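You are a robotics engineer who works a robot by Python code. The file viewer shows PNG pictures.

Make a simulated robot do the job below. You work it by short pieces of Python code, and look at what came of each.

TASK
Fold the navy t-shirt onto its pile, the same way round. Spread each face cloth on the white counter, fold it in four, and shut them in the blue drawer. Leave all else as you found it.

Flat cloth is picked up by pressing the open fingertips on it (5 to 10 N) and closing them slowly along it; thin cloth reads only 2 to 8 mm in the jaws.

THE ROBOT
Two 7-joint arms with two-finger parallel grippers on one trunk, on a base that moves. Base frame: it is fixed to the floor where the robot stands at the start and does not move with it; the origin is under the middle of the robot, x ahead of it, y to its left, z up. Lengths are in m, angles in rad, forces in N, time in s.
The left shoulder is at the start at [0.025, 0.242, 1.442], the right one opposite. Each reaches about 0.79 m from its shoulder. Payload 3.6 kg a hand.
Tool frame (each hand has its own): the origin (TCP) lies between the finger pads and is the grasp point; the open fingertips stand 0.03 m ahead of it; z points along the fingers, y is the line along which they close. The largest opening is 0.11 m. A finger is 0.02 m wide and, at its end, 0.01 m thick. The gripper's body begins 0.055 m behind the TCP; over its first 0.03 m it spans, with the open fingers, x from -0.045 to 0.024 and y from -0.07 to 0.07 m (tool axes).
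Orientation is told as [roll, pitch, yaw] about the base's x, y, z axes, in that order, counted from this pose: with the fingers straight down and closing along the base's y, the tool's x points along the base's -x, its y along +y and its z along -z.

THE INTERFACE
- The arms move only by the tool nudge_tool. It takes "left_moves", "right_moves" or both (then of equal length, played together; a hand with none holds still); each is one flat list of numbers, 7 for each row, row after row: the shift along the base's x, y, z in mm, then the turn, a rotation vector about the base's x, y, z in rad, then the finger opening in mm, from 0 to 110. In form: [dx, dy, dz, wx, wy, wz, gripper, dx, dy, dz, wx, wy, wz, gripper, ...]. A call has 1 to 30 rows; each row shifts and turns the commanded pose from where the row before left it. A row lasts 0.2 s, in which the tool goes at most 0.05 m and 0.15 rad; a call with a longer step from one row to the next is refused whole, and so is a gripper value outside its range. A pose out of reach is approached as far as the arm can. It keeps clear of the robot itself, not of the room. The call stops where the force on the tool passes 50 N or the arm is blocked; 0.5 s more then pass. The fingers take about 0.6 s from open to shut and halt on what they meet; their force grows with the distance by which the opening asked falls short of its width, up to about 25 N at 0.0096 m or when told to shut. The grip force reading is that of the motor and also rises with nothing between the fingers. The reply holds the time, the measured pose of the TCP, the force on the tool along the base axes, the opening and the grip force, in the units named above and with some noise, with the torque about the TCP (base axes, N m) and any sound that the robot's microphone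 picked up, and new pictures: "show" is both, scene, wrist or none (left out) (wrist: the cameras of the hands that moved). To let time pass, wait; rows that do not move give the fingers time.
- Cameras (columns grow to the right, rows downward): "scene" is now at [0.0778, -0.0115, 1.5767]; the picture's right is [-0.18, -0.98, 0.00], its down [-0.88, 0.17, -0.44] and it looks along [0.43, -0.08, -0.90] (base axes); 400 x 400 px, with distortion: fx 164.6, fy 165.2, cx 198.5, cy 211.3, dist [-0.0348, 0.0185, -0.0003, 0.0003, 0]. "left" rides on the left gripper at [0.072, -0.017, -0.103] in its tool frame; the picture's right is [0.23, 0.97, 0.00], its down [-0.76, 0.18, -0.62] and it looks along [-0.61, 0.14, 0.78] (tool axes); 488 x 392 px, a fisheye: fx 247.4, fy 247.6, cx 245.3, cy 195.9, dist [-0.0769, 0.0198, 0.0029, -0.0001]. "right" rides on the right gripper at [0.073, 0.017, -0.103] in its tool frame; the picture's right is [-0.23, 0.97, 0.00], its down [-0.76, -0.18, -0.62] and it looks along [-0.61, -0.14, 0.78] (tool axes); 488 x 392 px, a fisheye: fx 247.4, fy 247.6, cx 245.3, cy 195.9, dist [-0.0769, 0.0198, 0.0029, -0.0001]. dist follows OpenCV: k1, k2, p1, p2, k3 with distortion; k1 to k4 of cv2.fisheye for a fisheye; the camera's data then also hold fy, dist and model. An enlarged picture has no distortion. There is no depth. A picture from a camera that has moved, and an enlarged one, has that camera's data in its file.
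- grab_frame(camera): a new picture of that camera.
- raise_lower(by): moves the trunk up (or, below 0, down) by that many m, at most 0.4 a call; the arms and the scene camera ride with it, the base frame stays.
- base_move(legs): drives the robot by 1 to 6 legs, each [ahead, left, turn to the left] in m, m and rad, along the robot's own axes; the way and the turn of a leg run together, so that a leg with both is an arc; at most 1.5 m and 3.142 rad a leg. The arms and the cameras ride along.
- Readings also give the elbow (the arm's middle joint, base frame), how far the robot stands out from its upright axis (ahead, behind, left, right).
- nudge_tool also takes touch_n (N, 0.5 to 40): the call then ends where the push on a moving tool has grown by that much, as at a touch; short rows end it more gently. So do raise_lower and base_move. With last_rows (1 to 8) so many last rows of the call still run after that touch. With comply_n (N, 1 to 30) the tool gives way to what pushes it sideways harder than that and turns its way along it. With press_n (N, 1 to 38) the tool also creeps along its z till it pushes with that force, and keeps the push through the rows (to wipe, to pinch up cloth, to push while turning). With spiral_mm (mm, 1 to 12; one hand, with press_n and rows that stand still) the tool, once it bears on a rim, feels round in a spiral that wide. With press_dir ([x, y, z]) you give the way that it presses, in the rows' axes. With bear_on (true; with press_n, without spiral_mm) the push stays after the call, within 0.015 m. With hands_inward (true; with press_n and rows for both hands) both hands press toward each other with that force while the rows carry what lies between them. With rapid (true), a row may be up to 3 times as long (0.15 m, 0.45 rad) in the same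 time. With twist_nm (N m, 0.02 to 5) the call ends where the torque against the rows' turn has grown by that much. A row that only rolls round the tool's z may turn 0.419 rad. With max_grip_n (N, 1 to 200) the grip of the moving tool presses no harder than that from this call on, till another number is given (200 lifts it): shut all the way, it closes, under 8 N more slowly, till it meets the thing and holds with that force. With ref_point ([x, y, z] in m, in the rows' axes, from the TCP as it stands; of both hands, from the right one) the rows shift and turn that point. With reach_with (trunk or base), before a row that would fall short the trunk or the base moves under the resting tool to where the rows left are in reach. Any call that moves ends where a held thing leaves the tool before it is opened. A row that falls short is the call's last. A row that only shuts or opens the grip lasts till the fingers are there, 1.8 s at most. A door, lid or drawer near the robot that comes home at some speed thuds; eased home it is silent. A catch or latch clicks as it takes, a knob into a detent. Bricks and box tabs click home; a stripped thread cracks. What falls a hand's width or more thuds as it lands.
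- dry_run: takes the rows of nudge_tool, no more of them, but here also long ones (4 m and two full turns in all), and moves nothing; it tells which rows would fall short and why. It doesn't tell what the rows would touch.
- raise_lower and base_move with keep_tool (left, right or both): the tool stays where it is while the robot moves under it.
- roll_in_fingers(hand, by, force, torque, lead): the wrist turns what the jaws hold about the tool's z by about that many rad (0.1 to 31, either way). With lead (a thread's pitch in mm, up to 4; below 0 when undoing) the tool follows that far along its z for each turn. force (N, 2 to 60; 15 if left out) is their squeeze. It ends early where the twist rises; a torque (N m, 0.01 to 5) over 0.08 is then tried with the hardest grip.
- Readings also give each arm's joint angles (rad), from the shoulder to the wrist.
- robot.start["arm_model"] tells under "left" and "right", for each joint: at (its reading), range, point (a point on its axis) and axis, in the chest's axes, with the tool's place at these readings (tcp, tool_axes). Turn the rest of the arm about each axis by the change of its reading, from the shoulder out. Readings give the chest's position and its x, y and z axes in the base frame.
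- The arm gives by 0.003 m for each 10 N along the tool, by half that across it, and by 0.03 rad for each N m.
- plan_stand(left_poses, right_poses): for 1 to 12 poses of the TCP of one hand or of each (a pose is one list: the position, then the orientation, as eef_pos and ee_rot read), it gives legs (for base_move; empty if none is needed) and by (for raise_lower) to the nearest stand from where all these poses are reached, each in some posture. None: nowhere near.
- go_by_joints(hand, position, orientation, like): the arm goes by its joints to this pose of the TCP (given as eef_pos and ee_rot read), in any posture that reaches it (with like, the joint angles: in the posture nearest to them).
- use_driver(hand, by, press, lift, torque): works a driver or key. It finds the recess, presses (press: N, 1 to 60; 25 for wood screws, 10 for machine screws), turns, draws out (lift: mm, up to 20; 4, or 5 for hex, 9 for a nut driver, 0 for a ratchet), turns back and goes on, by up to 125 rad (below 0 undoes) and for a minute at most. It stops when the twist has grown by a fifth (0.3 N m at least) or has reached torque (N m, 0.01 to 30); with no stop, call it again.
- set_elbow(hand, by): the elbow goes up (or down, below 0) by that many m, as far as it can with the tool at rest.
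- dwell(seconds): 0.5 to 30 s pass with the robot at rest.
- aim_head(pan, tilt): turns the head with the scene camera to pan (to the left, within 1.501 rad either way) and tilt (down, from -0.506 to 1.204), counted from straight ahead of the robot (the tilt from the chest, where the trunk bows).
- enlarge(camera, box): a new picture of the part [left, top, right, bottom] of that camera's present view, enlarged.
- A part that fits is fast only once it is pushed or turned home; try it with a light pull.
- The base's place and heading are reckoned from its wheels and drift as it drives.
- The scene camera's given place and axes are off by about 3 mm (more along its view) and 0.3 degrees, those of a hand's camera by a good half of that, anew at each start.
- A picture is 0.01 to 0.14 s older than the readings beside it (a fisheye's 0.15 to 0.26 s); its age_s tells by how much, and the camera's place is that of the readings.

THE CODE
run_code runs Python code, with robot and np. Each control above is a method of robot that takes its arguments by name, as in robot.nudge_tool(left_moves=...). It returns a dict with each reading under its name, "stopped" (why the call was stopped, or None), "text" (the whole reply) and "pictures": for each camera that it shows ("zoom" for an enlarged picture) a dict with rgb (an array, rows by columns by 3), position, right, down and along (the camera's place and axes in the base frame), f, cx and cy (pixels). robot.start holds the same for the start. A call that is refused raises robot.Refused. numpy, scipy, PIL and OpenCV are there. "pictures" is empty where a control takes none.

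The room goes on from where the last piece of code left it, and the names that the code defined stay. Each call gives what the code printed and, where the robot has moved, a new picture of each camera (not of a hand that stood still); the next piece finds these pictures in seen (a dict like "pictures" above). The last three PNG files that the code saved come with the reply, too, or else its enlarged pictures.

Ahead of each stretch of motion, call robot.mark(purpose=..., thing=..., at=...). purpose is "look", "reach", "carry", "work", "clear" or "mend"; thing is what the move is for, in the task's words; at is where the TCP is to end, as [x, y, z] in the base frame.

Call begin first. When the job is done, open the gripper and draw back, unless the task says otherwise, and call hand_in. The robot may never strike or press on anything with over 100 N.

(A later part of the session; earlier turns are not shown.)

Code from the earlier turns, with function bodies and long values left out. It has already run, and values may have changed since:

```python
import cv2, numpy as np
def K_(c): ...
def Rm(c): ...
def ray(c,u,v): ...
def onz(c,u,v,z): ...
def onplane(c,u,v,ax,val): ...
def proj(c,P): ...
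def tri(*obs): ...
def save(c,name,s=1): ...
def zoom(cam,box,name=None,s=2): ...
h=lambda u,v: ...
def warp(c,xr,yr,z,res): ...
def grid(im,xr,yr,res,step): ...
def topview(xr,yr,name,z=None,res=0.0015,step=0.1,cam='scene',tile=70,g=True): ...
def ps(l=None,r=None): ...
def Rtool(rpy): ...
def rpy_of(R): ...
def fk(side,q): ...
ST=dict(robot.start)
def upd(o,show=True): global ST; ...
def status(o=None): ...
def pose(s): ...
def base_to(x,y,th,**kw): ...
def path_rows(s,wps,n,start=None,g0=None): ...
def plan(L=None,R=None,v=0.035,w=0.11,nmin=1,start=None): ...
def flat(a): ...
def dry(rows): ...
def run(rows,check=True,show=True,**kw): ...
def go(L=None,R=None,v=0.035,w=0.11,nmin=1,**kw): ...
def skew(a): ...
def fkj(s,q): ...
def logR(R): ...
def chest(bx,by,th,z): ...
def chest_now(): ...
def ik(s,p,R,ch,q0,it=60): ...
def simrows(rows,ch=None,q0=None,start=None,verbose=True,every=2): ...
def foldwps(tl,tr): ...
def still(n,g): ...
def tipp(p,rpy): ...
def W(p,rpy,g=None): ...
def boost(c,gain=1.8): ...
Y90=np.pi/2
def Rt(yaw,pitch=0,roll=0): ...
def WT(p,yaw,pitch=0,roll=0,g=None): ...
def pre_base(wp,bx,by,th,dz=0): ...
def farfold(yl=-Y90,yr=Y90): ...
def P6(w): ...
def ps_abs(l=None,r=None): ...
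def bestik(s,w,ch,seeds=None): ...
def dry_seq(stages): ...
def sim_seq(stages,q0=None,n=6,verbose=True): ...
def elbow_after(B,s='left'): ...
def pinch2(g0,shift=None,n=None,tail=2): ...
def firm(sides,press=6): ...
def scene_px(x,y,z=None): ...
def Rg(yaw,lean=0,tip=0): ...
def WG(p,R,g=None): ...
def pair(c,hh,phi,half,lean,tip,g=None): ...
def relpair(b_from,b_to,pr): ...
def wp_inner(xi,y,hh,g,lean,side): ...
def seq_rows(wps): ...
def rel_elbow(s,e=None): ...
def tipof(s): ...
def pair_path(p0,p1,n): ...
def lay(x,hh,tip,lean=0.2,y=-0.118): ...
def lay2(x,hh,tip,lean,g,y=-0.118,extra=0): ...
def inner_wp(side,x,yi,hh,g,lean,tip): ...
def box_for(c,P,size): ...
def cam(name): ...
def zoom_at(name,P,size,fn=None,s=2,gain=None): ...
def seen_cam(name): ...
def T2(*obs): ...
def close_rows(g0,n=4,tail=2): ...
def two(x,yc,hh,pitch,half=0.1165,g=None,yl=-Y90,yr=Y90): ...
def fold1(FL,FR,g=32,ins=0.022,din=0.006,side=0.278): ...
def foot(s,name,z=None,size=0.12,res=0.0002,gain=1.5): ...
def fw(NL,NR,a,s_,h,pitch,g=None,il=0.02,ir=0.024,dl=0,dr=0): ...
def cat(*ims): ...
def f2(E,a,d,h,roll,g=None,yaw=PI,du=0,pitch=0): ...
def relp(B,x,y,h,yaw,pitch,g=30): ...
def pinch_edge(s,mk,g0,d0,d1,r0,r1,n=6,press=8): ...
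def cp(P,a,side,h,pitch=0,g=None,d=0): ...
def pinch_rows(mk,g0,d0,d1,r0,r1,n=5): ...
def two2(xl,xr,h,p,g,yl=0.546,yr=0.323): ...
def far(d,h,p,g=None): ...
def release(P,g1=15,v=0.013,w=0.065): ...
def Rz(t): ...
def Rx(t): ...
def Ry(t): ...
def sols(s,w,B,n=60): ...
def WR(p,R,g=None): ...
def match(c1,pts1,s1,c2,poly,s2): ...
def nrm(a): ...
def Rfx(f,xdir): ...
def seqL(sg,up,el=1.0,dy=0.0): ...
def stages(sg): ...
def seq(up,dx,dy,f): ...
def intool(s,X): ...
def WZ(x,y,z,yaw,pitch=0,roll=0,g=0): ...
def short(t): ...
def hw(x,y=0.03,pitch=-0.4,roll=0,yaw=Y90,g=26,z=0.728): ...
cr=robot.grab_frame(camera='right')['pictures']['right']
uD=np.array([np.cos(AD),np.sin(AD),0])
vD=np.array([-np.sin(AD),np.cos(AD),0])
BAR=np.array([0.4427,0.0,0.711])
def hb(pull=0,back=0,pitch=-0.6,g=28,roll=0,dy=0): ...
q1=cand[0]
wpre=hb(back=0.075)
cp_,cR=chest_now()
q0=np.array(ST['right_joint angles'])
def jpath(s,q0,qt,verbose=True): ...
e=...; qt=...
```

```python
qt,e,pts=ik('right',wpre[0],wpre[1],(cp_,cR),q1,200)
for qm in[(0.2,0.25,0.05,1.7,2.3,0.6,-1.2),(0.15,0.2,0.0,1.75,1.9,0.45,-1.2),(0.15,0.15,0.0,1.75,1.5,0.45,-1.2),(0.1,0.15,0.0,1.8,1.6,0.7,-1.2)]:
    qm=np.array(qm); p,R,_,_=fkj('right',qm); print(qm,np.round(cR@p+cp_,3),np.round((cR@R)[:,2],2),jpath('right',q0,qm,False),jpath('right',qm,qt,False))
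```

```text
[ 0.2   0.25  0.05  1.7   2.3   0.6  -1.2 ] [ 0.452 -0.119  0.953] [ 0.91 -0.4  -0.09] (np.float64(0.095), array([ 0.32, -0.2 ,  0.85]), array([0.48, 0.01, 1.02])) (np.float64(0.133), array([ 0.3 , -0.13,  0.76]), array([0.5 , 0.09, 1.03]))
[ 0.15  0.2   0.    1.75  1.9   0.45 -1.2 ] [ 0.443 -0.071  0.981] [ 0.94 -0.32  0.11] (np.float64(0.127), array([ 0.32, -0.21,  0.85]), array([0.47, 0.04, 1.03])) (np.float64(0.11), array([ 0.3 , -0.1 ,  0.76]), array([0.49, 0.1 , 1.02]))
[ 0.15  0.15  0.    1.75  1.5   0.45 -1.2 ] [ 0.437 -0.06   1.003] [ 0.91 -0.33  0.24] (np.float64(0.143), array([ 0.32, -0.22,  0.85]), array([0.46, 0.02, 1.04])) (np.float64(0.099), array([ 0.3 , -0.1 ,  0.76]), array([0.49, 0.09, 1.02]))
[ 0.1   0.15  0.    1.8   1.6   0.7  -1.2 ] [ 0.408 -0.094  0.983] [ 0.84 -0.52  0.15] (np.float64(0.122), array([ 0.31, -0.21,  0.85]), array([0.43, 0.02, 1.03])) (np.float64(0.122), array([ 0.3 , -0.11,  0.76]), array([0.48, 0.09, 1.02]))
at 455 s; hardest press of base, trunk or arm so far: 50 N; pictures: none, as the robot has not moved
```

```python
qm=np.array((0.12,0.18,0.0,1.78,1.8,0.55,-1.2)); p,R,_,_=fkj('right',qm); pm=cR@p+cp_; Rm=cR@R
wpre=hb(back=0.085); qt,e,pts=ik('right',wpre[0],wpre[1],(cp_,cR),q1,200)
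print(jpath('right',qm,qt))
robot.mark(purpose='reach',thing='blue drawer, handle',at=[float(x) for x in hb()[0]])
o=upd(robot.go_by_joints(hand='right',position=[float(x) for x in pm],orientation=[float(x) for x in rpy_of(Rm)],like=[float(x) for x in qm]))
if not o['stopped'] and np.abs(np.array(ST['right_joint angles'])-qm).max()<0.35:
    o=upd(robot.go_by_joints(hand='right',position=[float(x) for x in wpre[0]],orientation=[float(x) for x in rpy_of(wpre[1])],like=[float(x) for x in qt]))
zs=zoom_at('scene',[0.44,0.0,0.73],110,'a.png')
cr=robot.grab_frame(camera='right')['pictures']['right']; save(boost(cr,1.2),'r.png',1.64)
```

```text
0.0 [ 0.428 -0.079  0.978] 0.00
0.1 [ 0.437 -0.052  0.995] 0.03
0.2 [ 0.444 -0.022  1.   ] 0.06
0.3 [0.448 0.009 0.994] 0.09
0.4 [0.449 0.035 0.976] 0.11
0.5 [0.447 0.054 0.95 ] 0.12
0.6 [0.442 0.064 0.918] 0.11
0.7 [0.433 0.063 0.882] 0.10
0.8 [0.421 0.051 0.848] 0.08
0.9 [0.405 0.029 0.817] 0.04
1.0 [ 0.385 -0.002  0.795] 0.00
(np.float64(0.117), array([ 0.3 , -0.11,  0.77]), array([0.48, 0.1 , 1.02]))
L [0.2117 0.3986 0.8958] [ 0.46  0.   -1.54] F [-0.2, -0.3, 0.7] w 0.0221 g 0.1 elb [0.07 0.67 1.  ] q [ 0.65  0.57 -1.22  2.33  1.1  -2.29  0.6 ]
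R [ 0.428  -0.079   0.9782] [ 1.73 -0.79 -2.09] F [0.2, 0.2, -0.1] w 0.0297 g 0.1 elb [ 0.04 -0.18  1.03] q [ 0.48  0.85 -0.89  1.78  1.8   1.41 -0.96]
base [-0.1323, 0.2792, 0.014] chest [-0.0908, 0.2812, 1.2323] [ 0.994  0.019 -0.11 ] t 457.0
  > hardest press of base, trunk or arm so far: 50 N
  > stops so far: 2
Traceback (most recent call last):
  File "code188", line 8, in <module>
    zs=zoom_at('scene',[0.44,0.0,0.73],110,'a.png')
  File "code85", line 4, in zoom_at
    c=seen_cam(name); z=zoom(name,box_for(c,P,size))
                                  ~~~~~~~^^^^^^^^^^
  File "code84", line 7, in box_for
    u,v=proj(c,P)[0]; H,W=c['rgb'].shape[:2]
        ~~~~^^^^^
  File "code2", line 19, in proj
    P=np.atleast_2d(np.array(P,float)); Q=(P-np.array(c['position']))@Rm(c).T
                                                                      ~~^^^
TypeError: 'numpy.ndarray' object is not callable
at 457 s; hardest press of base, trunk or arm so far: 50 N; pictures: scene, right, 1293_zoom.png
```

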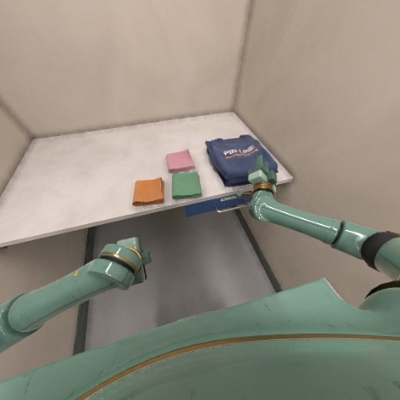

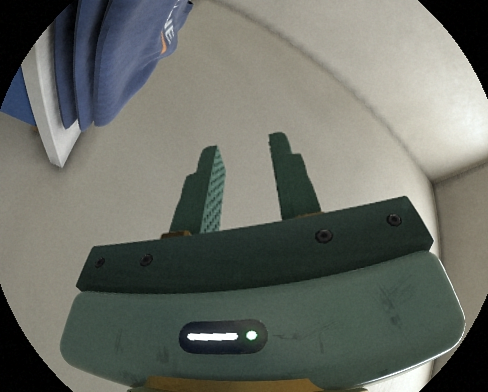

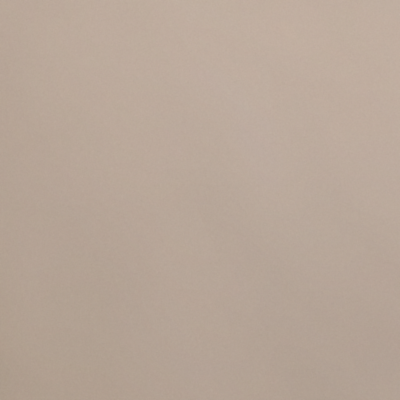

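```python
def Rm(c): return np.array([c['right'],c['down'],c['along']],float)
c=robot.grab_frame(camera='scene')['pictures']['scene']; print(proj(c,BAR), onz(c,*proj(c,BAR)[0],0.711))
qa=np.array(ST['right_joint angles']); cp_,cR=chest_now()
for seed in(q1,np.array([0.4,0.6,-0.6,1.6,0.66,-1.1,-0.7])):
    qt,e,pts=ik('right',wpre[0],wpre[1],(cp_,cR),seed,200); print(np.round(qt,2)); print(jpath('right',qa,qt))
```

```text
[[229.9526 209.3958]] [ 0.4426 -0.      0.711 ]
[ 0.2   0.16  0.01  1.67  0.55 -1.37 -1.19]
0.0 [ 0.428 -0.079  0.979] 0.00
0.1 [ 0.445 -0.029  1.01 ] 0.06
0.2 [0.452 0.018 1.03 ] 0.11
0.3 [0.454 0.058 1.037] 0.15
0.4 [0.454 0.088 1.03 ] 0.18
0.5 [0.455 0.107 1.008] 0.19
0.6 [0.456 0.112 0.975] 0.18
0.7 [0.454 0.102 0.933] 0.16
0.8 [0.444 0.077 0.885] 0.12
0.9 [0.422 0.041 0.838] 0.06
1.0 [ 0.385 -0.002  0.795] 0.00
(np.float64(0.187), array([ 0.3 , -0.11,  0.77]), array([0.48, 0.14, 1.05]))
[ 0.35  0.66 -0.58  1.67  0.68 -1.19 -0.65]
0.0 [ 0.428 -0.079  0.979] 0.00
0.1 [ 0.44  -0.035  0.999] 0.05
0.2 [0.444 0.009 1.007] 0.09
0.3 [0.441 0.051 1.002] 0.13
0.4 [0.434 0.085 0.983] 0.15
0.5 [0.425 0.107 0.954] 0.16
0.6 [0.416 0.114 0.917] 0.16
0.7 [0.408 0.106 0.878] 0.13
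0.8 [0.401 0.082 0.841] 0.10
0.9 [0.394 0.045 0.812] 0.05
1.0 [ 0.385 -0.002  0.795] 0.00
(np.float64(0.163), array([ 0.3 , -0.11,  0.77]), array([0.47, 0.13, 1.03]))
at 457 s; hardest press of base, trunk or arm so far: 50 N; pictures: none, as the robot has not moved
```

```python
qt,e,pts=ik('right',wpre[0],wpre[1],(cp_,cR),np.array([0.3,0.5,-0.4,1.67,0.65,-1.25,-0.8]),200)
o=upd(robot.go_by_joints(hand='right',position=[float(x) for x in wpre[0]],orientation=[float(x) for x in rpy_of(wpre[1])],like=[float(x) for x in qt]))
zs=zoom_at('scene',[0.44,0.0,0.73],110,'a.png')
cr=robot.grab_frame(camera='right')['pictures']['right']; save(boost(cr,1.2),'r.png',1.64)
```

```text
L [0.2116 0.3985 0.8958] [ 0.46  0.   -1.54] F [-0.6, -0.3, 0.9] w 0.0221 g 0.0 elb [0.07 0.67 1.  ] q [ 0.65  0.57 -1.22  2.33  1.1  -2.28  0.6 ]
R [ 0.3848 -0.0028  0.7952] [-0.6  0.   1.6] F [-0.1, 0.1, -0.6] w 0.0297 g 0.0 elb [ 0.01 -0.11  0.97] q [ 0.28  0.55 -0.41  1.68  0.66 -1.24 -0.77]
base [-0.1322, 0.2792, 0.014] chest [-0.091, 0.2811, 1.2327] [ 0.994  0.019 -0.11 ] t 460.5
  > hardest press of base, trunk or arm so far: 50 N
  > stops so far: 2
at 460 s; hardest press of base, trunk or arm so far: 50 N; pictures: scene, right, a.png, r.png
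```

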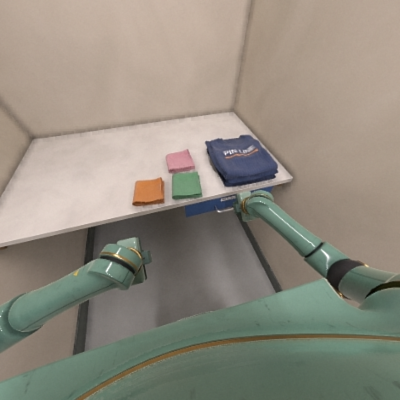

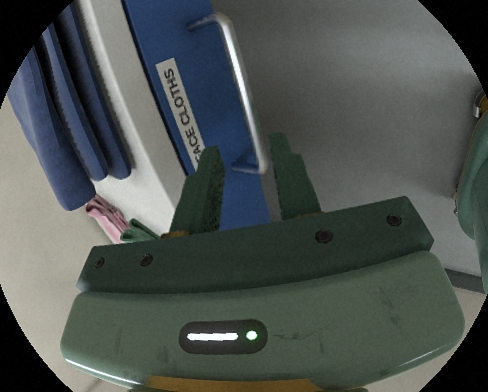

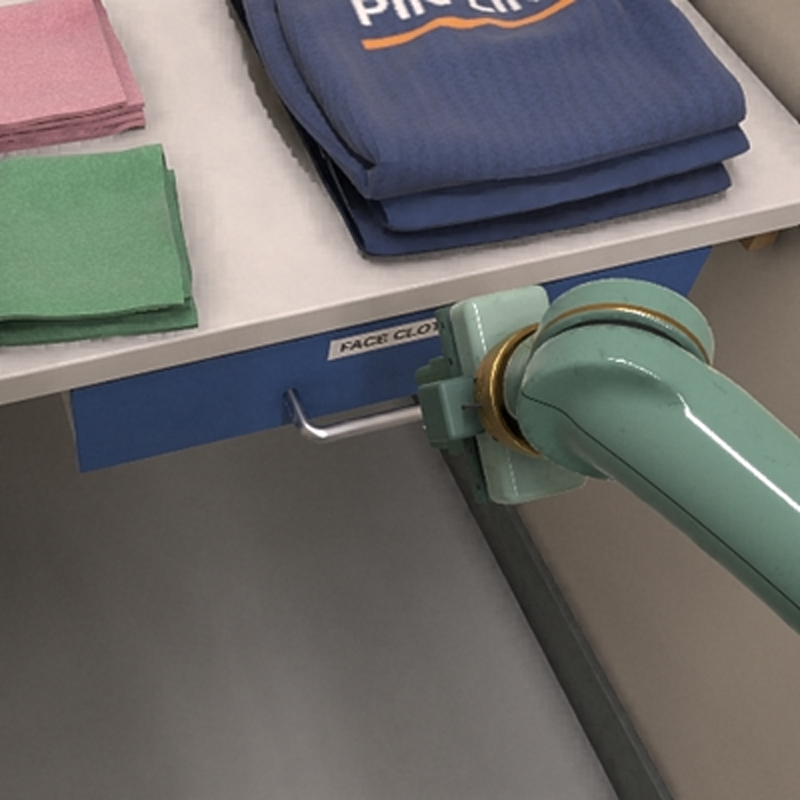

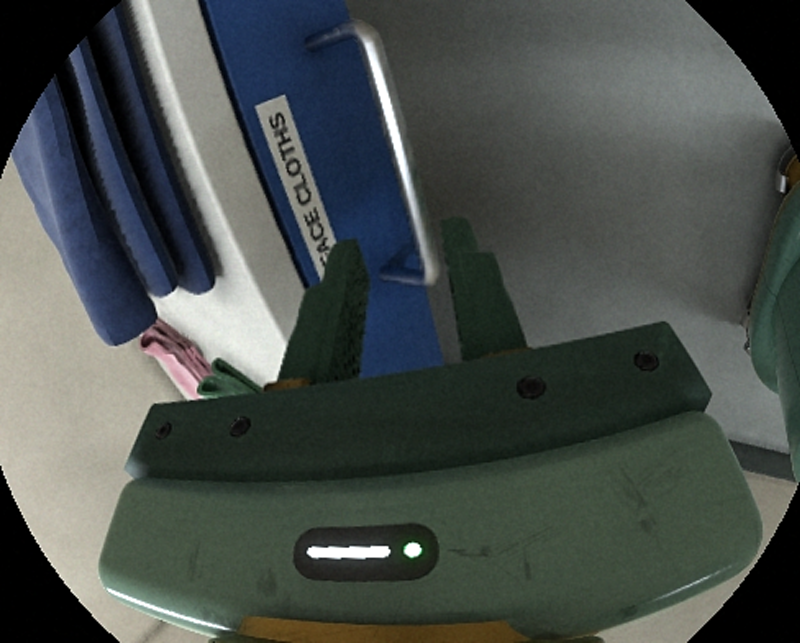

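```python
print(proj(cr,np.array([BAR+vD*d for d in(-0.07,0,0.055)]))*1.64)
print('bend',T2((zs,312,433,2),(cr,431,277,1.64)), intool('right',BAR))
rows=plan(None,[hb(back=0.018,g=30,dy=-0.005)],v=0.025); run(rows,show=False)
rows=plan(None,[hb(g=30,dy=-0.005)],v=0.006); run(rows,touch_n=4)
cr=robot.grab_frame(camera='right')['pictures']['right']; save(boost(cr,1.3),'r.png',1.64)
```

```text
[[369.1687  69.5047]
 [402.0131 191.5628]
 [423.0944 275.7512]]
bend (array([0.4435, 0.0604, 0.7054]), [0.0032, 0.0032]) [-0.001  -0.0001  0.0722]
L [0.2117 0.3986 0.8957] [ 0.46  0.   -1.54] F [-0.4, -0.3, 0.8] w 0.0221 g 0.1 elb [0.07 0.67 1.  ] q [ 0.65  0.57 -1.22  2.33  1.1  -2.28  0.6 ]
R [ 0.4331 -0.0066  0.7251] [-0.6   0.    1.61] F [-0.1, -0.5, -0.4] w 0.0297 g 0.0 elb [ 0.06 -0.08  0.97] q [ 0.45  0.44 -0.51  1.21  0.59 -0.92 -0.97]
base [-0.1322, 0.2792, 0.014] chest [-0.0908, 0.2811, 1.2327] [ 0.994  0.019 -0.11 ] t 462.6
  > right joints allow a turn about the tool's z of: [2.967, -3.665]
  > hardest press of base, trunk or arm so far: 50 N
  > stops so far: 2
at 463 s; hardest press of base, trunk or arm so far: 50 N; pictures: scene, right, r.png
```

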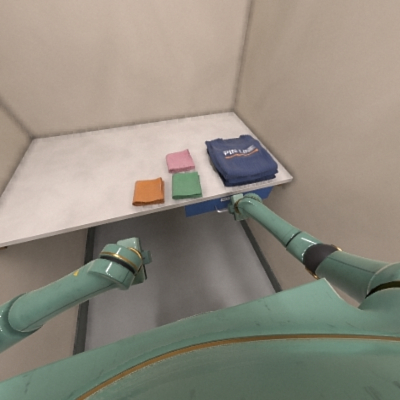

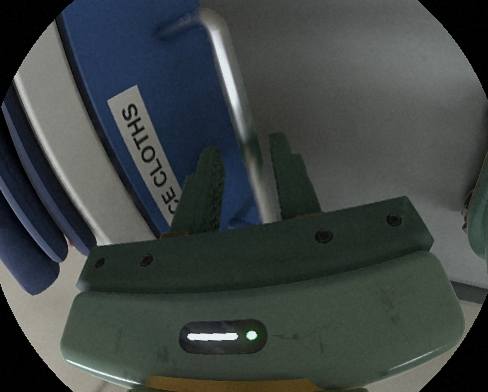

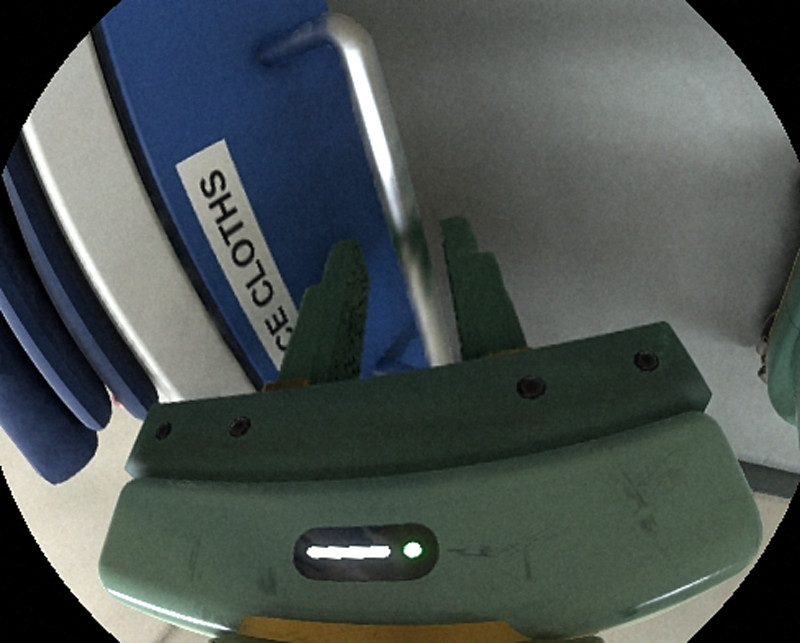

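```python
print(proj(cr,np.array([BAR+vD*d for d in(-0.07,-0.035,0,0.03)]))*1.64)
match(zs,[(350,430),(380,422),(410,415)],2,cr,[(350,50),(385,150),(415,260),(440,360)],1.64)
print(intool('right',BAR),intool('right',BAR-[0,0,0.004]))
```

```text
[[352.2482  95.0811]
 [381.1864 197.8421]
 [405.6738 286.992 ]
 [422.0565 347.7692]]
(350, 430) 0.0002 [0.4595 0.0248 0.6814]
(380, 422) 0.0 [ 0.4657 -0.0011  0.6751]
(410, 415) 0.0002 [ 0.4636 -0.0228  0.6794]
[-0.0062 -0.0002 -0.0128] [-0.0062  0.002  -0.0095]
at 463 s; hardest press of base, trunk or arm so far: 50 N; pictures: none, as the robot has not moved
```

```python
p,R=pose('right'); print(np.round(R,2))
a_=close_rows(30,3); a_[:2,:3]=R@[0,2.2,1.2]; a_[:3,6]=[24,17,0]
run({'right':a_},check=False)
cr=robot.grab_frame(camera='right')['pictures']['right']; save(boost(cr,1.3),'r.png',1.64)
H0=pose('right')
rows={'right':np.array([[*(-uD*d),0,0,0,0] for d in[5,10,15]+[20]*14])}
print(dry(rows))
```

```text
[[ 0.04 -0.83  0.56]
 [-1.   -0.03  0.02]
 [ 0.   -0.56 -0.83]]
L [0.2117 0.3986 0.8957] [ 0.46  0.   -1.54] F [-0.4, -0.2, 0.7] w 0.0221 g 0.1 elb [0.07 0.67 1.  ] q [ 0.65  0.57 -1.22  2.33  1.1  -2.28  0.6 ]
R [ 0.4319 -0.0059  0.7215] [-0.6   0.    1.62] F [2.4, -1.1, 1.8] w 0.0119 g 25.0 elb [ 0.06 -0.08  0.97] q [ 0.45  0.44 -0.52  1.2   0.58 -0.9  -0.98]
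base [-0.1322, 0.2792, 0.014] chest [-0.0908, 0.2812, 1.2327] [ 0.994  0.019 -0.11 ] t 464.2
  > right joints allow a turn about the tool's z of: [2.967, -3.665]
  > hardest press of base, trunk or arm so far: 50 N
  > stops so far: 2
every row is in reach
at 464 s; hardest press of base, trunk or arm so far: 50 N; pictures: scene, right, r.png
```

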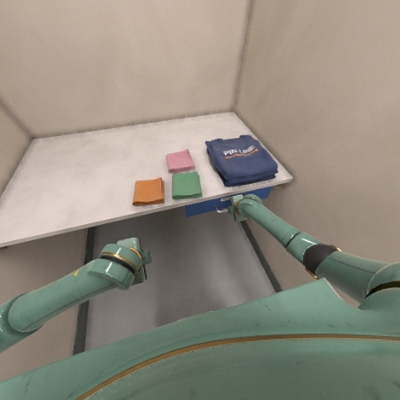

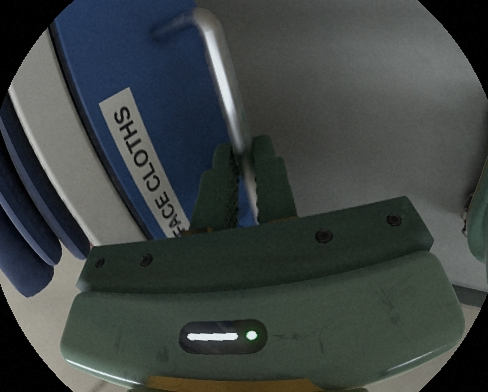

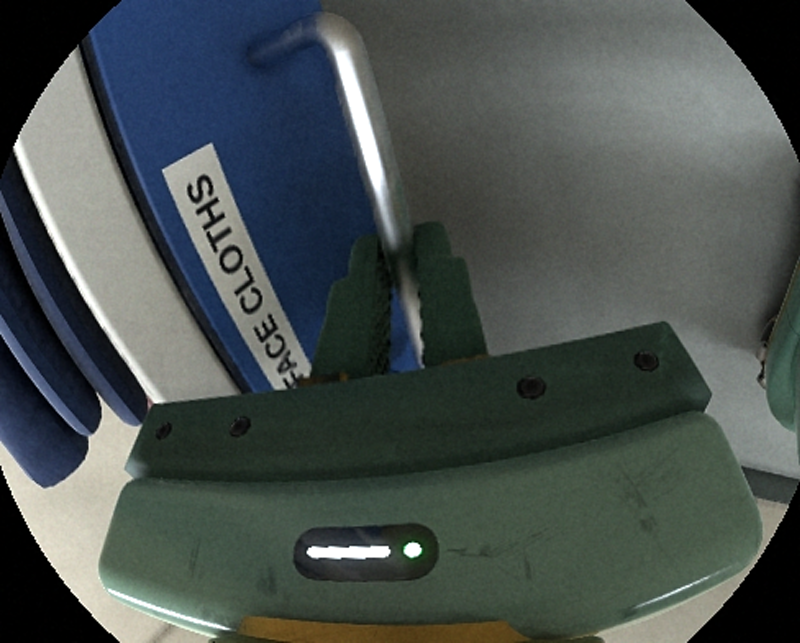

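```python
status()
import inspect
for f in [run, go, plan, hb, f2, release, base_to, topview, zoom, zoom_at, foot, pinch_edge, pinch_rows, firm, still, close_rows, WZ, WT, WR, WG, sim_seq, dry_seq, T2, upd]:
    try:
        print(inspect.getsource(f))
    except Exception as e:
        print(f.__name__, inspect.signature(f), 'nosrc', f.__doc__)
print(rows)
robot.grab_frame(camera='scene'); robot.grab_frame(camera='right')
```

```text
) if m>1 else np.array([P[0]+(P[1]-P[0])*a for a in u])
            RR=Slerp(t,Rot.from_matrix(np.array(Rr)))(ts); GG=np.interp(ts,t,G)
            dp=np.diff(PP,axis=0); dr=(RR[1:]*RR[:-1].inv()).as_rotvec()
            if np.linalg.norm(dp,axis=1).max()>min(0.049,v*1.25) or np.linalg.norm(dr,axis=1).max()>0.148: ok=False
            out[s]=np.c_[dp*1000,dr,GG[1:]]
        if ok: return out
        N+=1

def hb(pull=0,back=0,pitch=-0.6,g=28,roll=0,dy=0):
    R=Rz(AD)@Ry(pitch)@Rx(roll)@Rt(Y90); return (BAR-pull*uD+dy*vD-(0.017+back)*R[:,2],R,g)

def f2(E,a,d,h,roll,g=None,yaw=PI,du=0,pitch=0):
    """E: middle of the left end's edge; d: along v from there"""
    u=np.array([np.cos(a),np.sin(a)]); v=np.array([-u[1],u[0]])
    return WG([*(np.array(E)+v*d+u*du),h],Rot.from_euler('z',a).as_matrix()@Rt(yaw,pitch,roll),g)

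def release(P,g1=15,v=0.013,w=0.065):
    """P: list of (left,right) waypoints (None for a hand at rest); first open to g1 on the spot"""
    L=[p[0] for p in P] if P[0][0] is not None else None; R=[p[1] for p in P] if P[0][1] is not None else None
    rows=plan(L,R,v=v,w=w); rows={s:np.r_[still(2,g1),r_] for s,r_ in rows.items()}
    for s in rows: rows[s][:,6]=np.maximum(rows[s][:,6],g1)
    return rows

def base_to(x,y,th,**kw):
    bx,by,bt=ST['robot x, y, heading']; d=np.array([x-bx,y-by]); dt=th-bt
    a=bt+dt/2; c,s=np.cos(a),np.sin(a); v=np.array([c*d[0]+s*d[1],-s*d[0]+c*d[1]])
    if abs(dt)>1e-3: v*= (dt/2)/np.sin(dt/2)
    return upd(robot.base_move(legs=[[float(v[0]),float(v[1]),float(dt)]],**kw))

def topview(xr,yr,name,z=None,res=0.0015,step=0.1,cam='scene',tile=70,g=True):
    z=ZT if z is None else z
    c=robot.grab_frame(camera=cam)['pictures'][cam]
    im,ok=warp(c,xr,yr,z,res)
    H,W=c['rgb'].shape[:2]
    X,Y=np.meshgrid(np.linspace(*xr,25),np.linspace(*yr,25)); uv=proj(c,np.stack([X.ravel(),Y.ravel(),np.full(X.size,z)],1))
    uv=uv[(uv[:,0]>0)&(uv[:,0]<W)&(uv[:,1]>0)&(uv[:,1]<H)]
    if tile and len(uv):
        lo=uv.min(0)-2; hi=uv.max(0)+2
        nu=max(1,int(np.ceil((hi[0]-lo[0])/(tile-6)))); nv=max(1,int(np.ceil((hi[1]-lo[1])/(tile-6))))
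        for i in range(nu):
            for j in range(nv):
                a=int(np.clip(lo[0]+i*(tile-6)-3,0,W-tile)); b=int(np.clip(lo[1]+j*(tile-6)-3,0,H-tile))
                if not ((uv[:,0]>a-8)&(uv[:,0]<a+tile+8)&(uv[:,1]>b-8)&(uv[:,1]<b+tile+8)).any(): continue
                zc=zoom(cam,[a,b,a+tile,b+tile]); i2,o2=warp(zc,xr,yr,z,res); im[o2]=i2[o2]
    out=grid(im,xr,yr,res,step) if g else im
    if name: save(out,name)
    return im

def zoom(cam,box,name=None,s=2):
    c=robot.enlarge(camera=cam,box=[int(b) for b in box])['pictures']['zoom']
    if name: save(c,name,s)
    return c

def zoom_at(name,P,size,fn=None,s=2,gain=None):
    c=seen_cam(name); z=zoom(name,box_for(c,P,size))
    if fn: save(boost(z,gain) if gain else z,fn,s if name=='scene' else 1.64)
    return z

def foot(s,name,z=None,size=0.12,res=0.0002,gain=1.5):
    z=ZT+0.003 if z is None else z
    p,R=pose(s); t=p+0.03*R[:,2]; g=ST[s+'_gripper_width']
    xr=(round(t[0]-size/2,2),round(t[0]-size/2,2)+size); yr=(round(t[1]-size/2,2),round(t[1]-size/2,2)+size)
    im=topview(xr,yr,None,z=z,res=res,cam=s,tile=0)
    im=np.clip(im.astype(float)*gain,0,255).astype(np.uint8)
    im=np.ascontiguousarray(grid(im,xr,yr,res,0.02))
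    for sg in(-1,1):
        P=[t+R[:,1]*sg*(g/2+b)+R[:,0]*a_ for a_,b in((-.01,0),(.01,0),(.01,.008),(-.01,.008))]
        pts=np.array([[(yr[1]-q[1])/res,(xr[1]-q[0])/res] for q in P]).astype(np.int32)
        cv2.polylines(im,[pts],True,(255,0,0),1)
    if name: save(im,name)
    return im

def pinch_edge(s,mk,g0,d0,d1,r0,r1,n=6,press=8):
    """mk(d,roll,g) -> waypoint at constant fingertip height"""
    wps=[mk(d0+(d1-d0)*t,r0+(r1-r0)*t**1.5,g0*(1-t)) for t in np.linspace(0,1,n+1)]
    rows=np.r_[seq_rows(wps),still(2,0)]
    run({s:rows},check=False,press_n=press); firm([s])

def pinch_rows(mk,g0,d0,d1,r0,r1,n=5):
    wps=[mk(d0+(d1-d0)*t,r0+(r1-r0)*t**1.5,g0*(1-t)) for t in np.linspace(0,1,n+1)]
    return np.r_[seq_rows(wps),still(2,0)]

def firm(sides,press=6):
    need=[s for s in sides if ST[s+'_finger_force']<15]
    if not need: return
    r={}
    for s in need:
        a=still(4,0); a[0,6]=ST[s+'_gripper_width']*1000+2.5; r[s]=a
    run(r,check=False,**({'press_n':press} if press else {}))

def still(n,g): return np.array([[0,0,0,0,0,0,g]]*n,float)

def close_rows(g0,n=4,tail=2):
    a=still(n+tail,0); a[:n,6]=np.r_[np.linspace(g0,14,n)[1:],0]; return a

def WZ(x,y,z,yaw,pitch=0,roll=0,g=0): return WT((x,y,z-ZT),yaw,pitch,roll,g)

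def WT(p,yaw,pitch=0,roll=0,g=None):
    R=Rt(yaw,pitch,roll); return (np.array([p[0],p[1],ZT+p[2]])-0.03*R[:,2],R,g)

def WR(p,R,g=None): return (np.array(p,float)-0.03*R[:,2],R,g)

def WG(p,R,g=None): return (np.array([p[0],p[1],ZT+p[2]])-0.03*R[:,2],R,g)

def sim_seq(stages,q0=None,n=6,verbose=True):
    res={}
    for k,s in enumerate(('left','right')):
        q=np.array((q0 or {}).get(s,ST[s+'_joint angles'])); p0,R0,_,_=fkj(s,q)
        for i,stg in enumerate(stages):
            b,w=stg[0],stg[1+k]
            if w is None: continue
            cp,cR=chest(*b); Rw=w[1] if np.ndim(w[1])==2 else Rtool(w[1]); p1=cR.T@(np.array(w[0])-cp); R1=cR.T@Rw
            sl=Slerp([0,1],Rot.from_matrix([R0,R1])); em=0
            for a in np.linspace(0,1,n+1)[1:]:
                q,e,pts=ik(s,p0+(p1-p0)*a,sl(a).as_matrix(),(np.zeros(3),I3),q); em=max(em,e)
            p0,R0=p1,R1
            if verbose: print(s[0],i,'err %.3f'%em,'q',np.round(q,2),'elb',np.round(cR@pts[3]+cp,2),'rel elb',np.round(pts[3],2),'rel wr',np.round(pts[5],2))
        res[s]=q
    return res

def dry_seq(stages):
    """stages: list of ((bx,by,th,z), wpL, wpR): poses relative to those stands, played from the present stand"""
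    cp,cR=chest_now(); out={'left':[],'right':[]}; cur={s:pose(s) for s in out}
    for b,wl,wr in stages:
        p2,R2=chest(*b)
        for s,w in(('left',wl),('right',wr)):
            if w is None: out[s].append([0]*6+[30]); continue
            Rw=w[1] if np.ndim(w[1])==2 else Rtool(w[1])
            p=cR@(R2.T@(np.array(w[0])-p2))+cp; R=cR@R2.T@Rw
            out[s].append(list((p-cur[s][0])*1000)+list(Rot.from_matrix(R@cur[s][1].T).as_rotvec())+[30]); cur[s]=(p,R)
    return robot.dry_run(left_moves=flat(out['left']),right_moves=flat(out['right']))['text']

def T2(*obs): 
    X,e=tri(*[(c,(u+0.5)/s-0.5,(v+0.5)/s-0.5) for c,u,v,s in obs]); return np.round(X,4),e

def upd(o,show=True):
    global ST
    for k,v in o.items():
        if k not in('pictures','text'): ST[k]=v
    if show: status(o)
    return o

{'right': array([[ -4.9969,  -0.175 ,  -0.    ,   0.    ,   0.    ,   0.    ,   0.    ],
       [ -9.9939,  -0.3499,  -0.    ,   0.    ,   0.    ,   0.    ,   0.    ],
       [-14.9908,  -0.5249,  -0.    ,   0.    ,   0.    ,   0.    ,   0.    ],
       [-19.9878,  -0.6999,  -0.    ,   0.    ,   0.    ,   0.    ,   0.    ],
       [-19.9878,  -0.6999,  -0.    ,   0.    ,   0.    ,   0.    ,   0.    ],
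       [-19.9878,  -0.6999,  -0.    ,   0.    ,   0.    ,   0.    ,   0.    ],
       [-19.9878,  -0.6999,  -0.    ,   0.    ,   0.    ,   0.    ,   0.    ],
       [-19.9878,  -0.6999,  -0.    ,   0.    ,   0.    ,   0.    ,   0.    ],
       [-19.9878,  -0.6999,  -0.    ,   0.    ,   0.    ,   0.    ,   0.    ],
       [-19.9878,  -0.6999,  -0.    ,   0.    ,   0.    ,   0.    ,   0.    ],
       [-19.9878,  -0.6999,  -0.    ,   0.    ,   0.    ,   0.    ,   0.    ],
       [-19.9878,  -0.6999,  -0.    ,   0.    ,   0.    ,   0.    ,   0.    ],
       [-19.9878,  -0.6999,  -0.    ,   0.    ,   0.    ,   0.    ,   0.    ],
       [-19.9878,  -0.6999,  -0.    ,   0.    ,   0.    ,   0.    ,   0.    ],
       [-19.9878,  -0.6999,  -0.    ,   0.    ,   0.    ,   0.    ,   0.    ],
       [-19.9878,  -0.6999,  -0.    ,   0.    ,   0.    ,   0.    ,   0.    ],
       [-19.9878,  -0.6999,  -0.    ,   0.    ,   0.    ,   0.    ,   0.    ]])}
at 464 s; hardest press of base, trunk or arm so far: 50 N; pictures: none, as the robot has not moved
```

```python
status()
c=robot.grab_frame(camera='scene')['pictures']['scene']; save(c,'a.png',2)
c=robot.grab_frame(camera='right')['pictures']['right']; save(c,'b.png',1.64)
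print({k:v for k,v in ST.items() if 'stand' in k or 'out' in k})
```

```text
L [0.2117 0.3986 0.8957] [ 0.46  0.   -1.54] F [-0.4, -0.2, 0.7] w 0.0221 g 0.1 elb [0.07 0.67 1.  ] q [ 0.65  0.57 -1.22  2.33  1.1  -2.28  0.6 ]
R [ 0.4319 -0.0059  0.7215] [-0.6   0.    1.62] F [2.4, -1.1, 1.8] w 0.0119 g 25.0 elb [ 0.06 -0.08  0.97] q [ 0.45  0.44 -0.52  1.2   0.58 -0.9  -0.98]
base [-0.1322, 0.2792, 0.014] chest [-0.0908, 0.2812, 1.2327] [ 0.994  0.019 -0.11 ] t 464.2
{'stands out': [0.59, 0.32, 0.46, 0.43], 'left hand out of reach, approached as far as the arm can': 'row 1', "left joints allow a turn about the tool's z of": [4.363, -3.142], "right joints allow a turn about the tool's z of": [2.967, -3.665], 'right hand out of reach, approached as far as the arm can': 'row 1'}
at 464 s; hardest press of base, trunk or arm so far: 50 N; pictures: a.png, b.png
```

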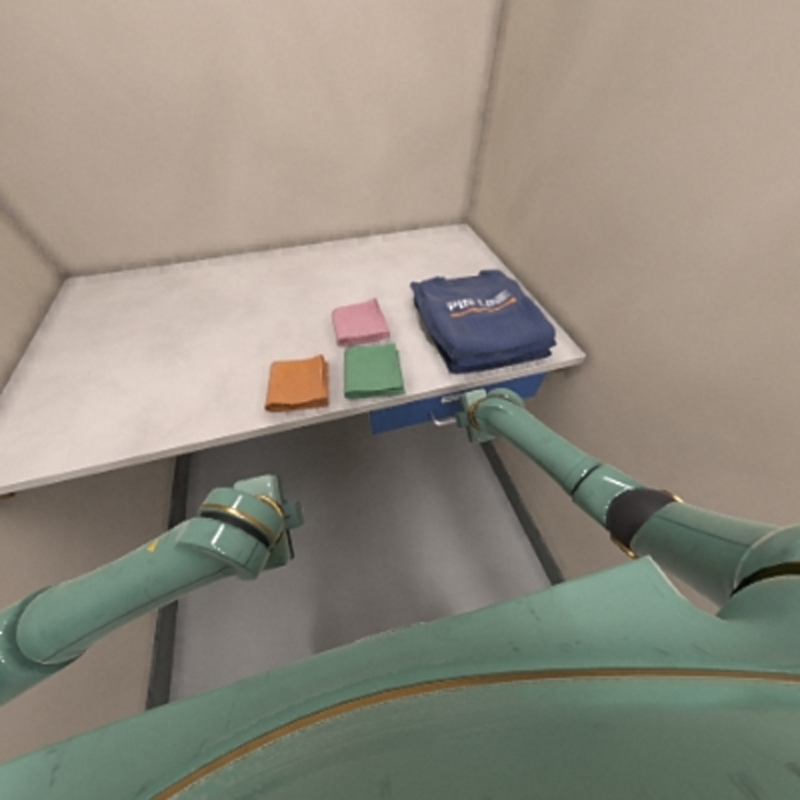

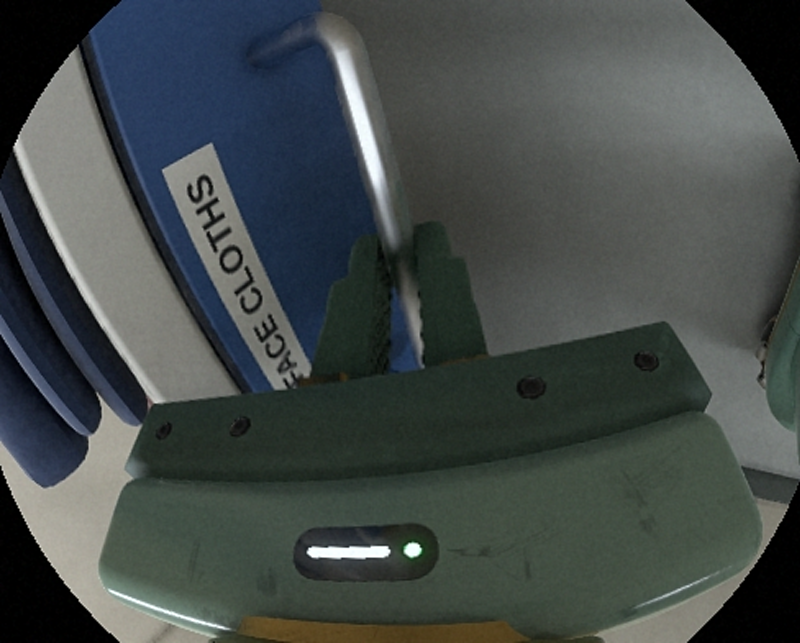

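```python
robot.mark(purpose='work',thing='blue drawer',at=[float(x) for x in pose('right')[0]-0.28*uD])
r1={'right':rows['right'][:10]}
print(r1['right'][:,0].sum())
o=run(r1,comply_n=8)
print(o['stopped'], o['text'][-600:])
c=robot.grab_frame(camera='scene')['pictures']['scene']; save(c,'a.png',2)
```

```text
-169.89588562899308
L [0.2114 0.3983 0.8958] [ 0.46  0.   -1.54] F [-0.4, -0.3, 0.7] w 0.0221 g 0.2 elb [0.07 0.67 1.  ] q [ 0.65  0.57 -1.22  2.33  1.1  -2.28  0.6 ]
R [ 0.2615 -0.015   0.7222] [-0.6   0.01  1.61] F [1.9, -6.5, 3.9] w 0.0119 g 25.1 elb [-0.09 -0.13  0.97] q [-0.12  0.62 -0.39  1.8   0.37 -0.95 -0.7 ]
base [-0.1323, 0.2792, 0.014] chest [-0.0912, 0.2808, 1.2328] [ 0.994  0.019 -0.109] t 466.7
  > right joints allow a turn about the tool's z of: [1.92, -4.014]
  > hardest press of base, trunk or arm so far: 50 N
  > stops so far: 2
None 0.22, 0.08]
right_gripper_width: 0.0119
right_finger_force: 25.1
right_joint angles: [-0.115, 0.621, -0.394, 1.799, 0.367, -0.953, -0.703]
right_elbow: [-0.0949, -0.133, 0.971]
right joints allow a turn about the tool's z of: [1.92, -4.014]
trunk travel left (down, up): [-0.346, 0.417]
robot x, y, heading: [-0.1323, 0.2792, 0.014]
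stands out: [0.42, 0.32, 0.46, 0.49]
chest position: [-0.0912, 0.2808, 1.2328]
chest axes: [[0.9938, 0.0192, -0.1094], [-0.0193, 0.9998, 0.0003], [0.1094, 0.0019, 0.994]]
head pan, tilt: [-0.248, 0.948]
hardest press of base, trunk or arm so far: 50 N
stops so far: 2
at 467 s; hardest press of base, trunk or arm so far: 50 N; pictures: scene, right, a.png
```

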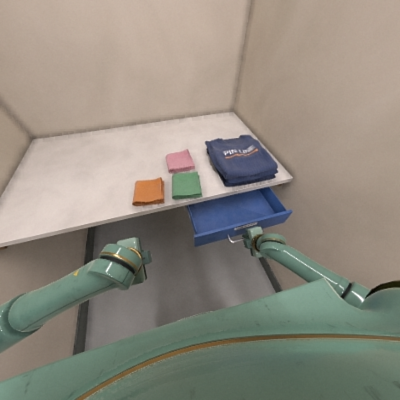

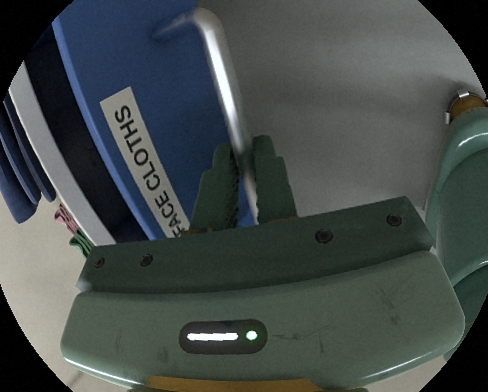

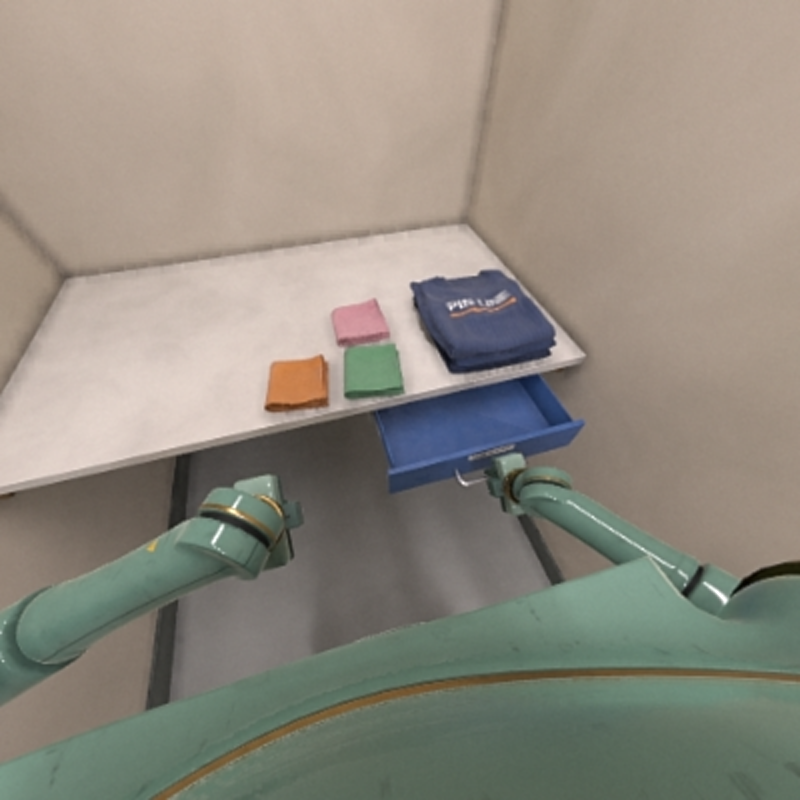

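```python
a=0.07
r2={'right':np.array([[-20*np.cos(a),-20*np.sin(a),0,0,0,0,0]]*7)}
o=run(r2,comply_n=6,touch_n=10)
print(o['stopped'])
c=robot.grab_frame(camera='scene')['pictures']['scene']; save(c,'a.png',2)
```

```text
L [0.2117 0.3988 0.8957] [ 0.46  0.   -1.54] F [-0.2, -0.2, 0.7] w 0.0221 g 0.0 elb [0.07 0.67 1.  ] q [ 0.65  0.57 -1.22  2.33  1.1  -2.28  0.6 ]
R [ 0.1222 -0.023   0.7232] [-0.59 -0.    1.63] F [3.2, 4.1, -0.5] w 0.0119 g 24.5 elb [-0.2  -0.15  1.02] q [-0.6   0.68 -0.26  2.03  0.08 -0.77 -0.59]
base [-0.1322, 0.2792, 0.014] chest [-0.0908, 0.2814, 1.2327] [ 0.994  0.019 -0.11 ] t 472.8
  > right joints allow a turn about the tool's z of: [2.269, -4.014]
  > hardest press of base, trunk or arm so far: 50 N
  > stops so far: 2
None
at 473 s; hardest press of base, trunk or arm so far: 50 N; pictures: scene, right, a.png
```

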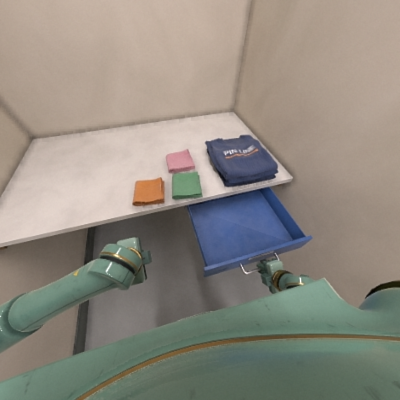

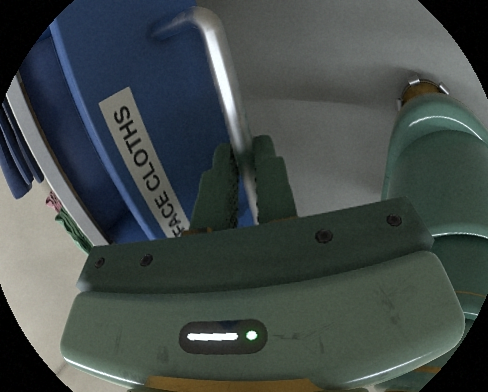

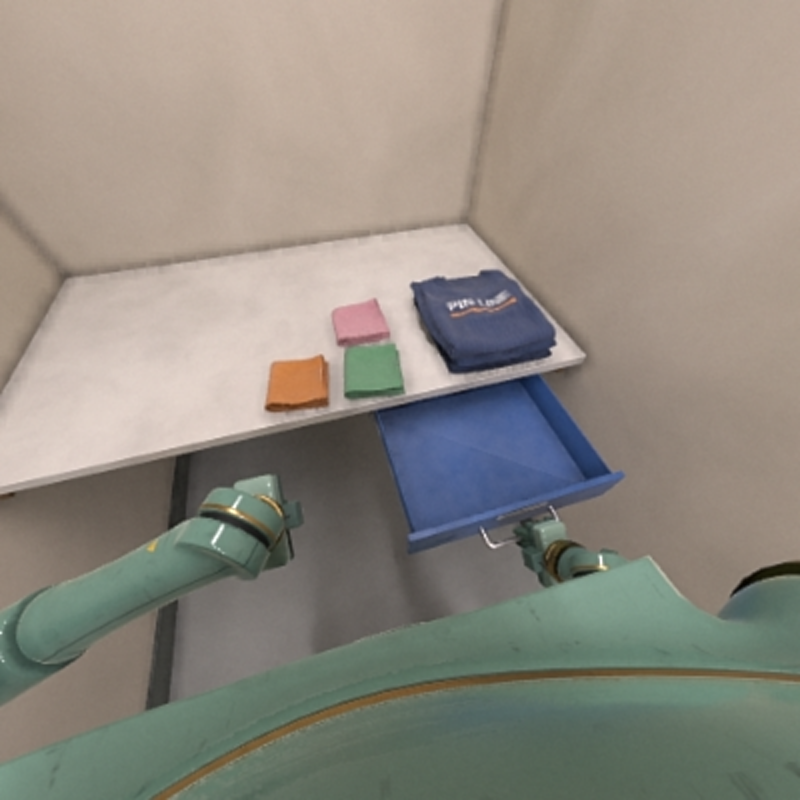

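```python
H1=pose('right'); B1=list(ST['robot x, y, heading'])
zA=zoom('scene',[175,175,325,295],'a.png',2)
topview((0.08,0.60),(-0.32,0.30),'b.png',z=0.772,res=0.0008,step=0.05)
topview((0.08,0.70),(-0.32,0.30),'c.png',z=0.685,res=0.0008,step=0.05)
print(zA['rgb'].shape)
```

```text
(400, 400, 3)
at 473 s; hardest press of base, trunk or arm so far: 50 N; pictures: a.png, b.png, c.png
```

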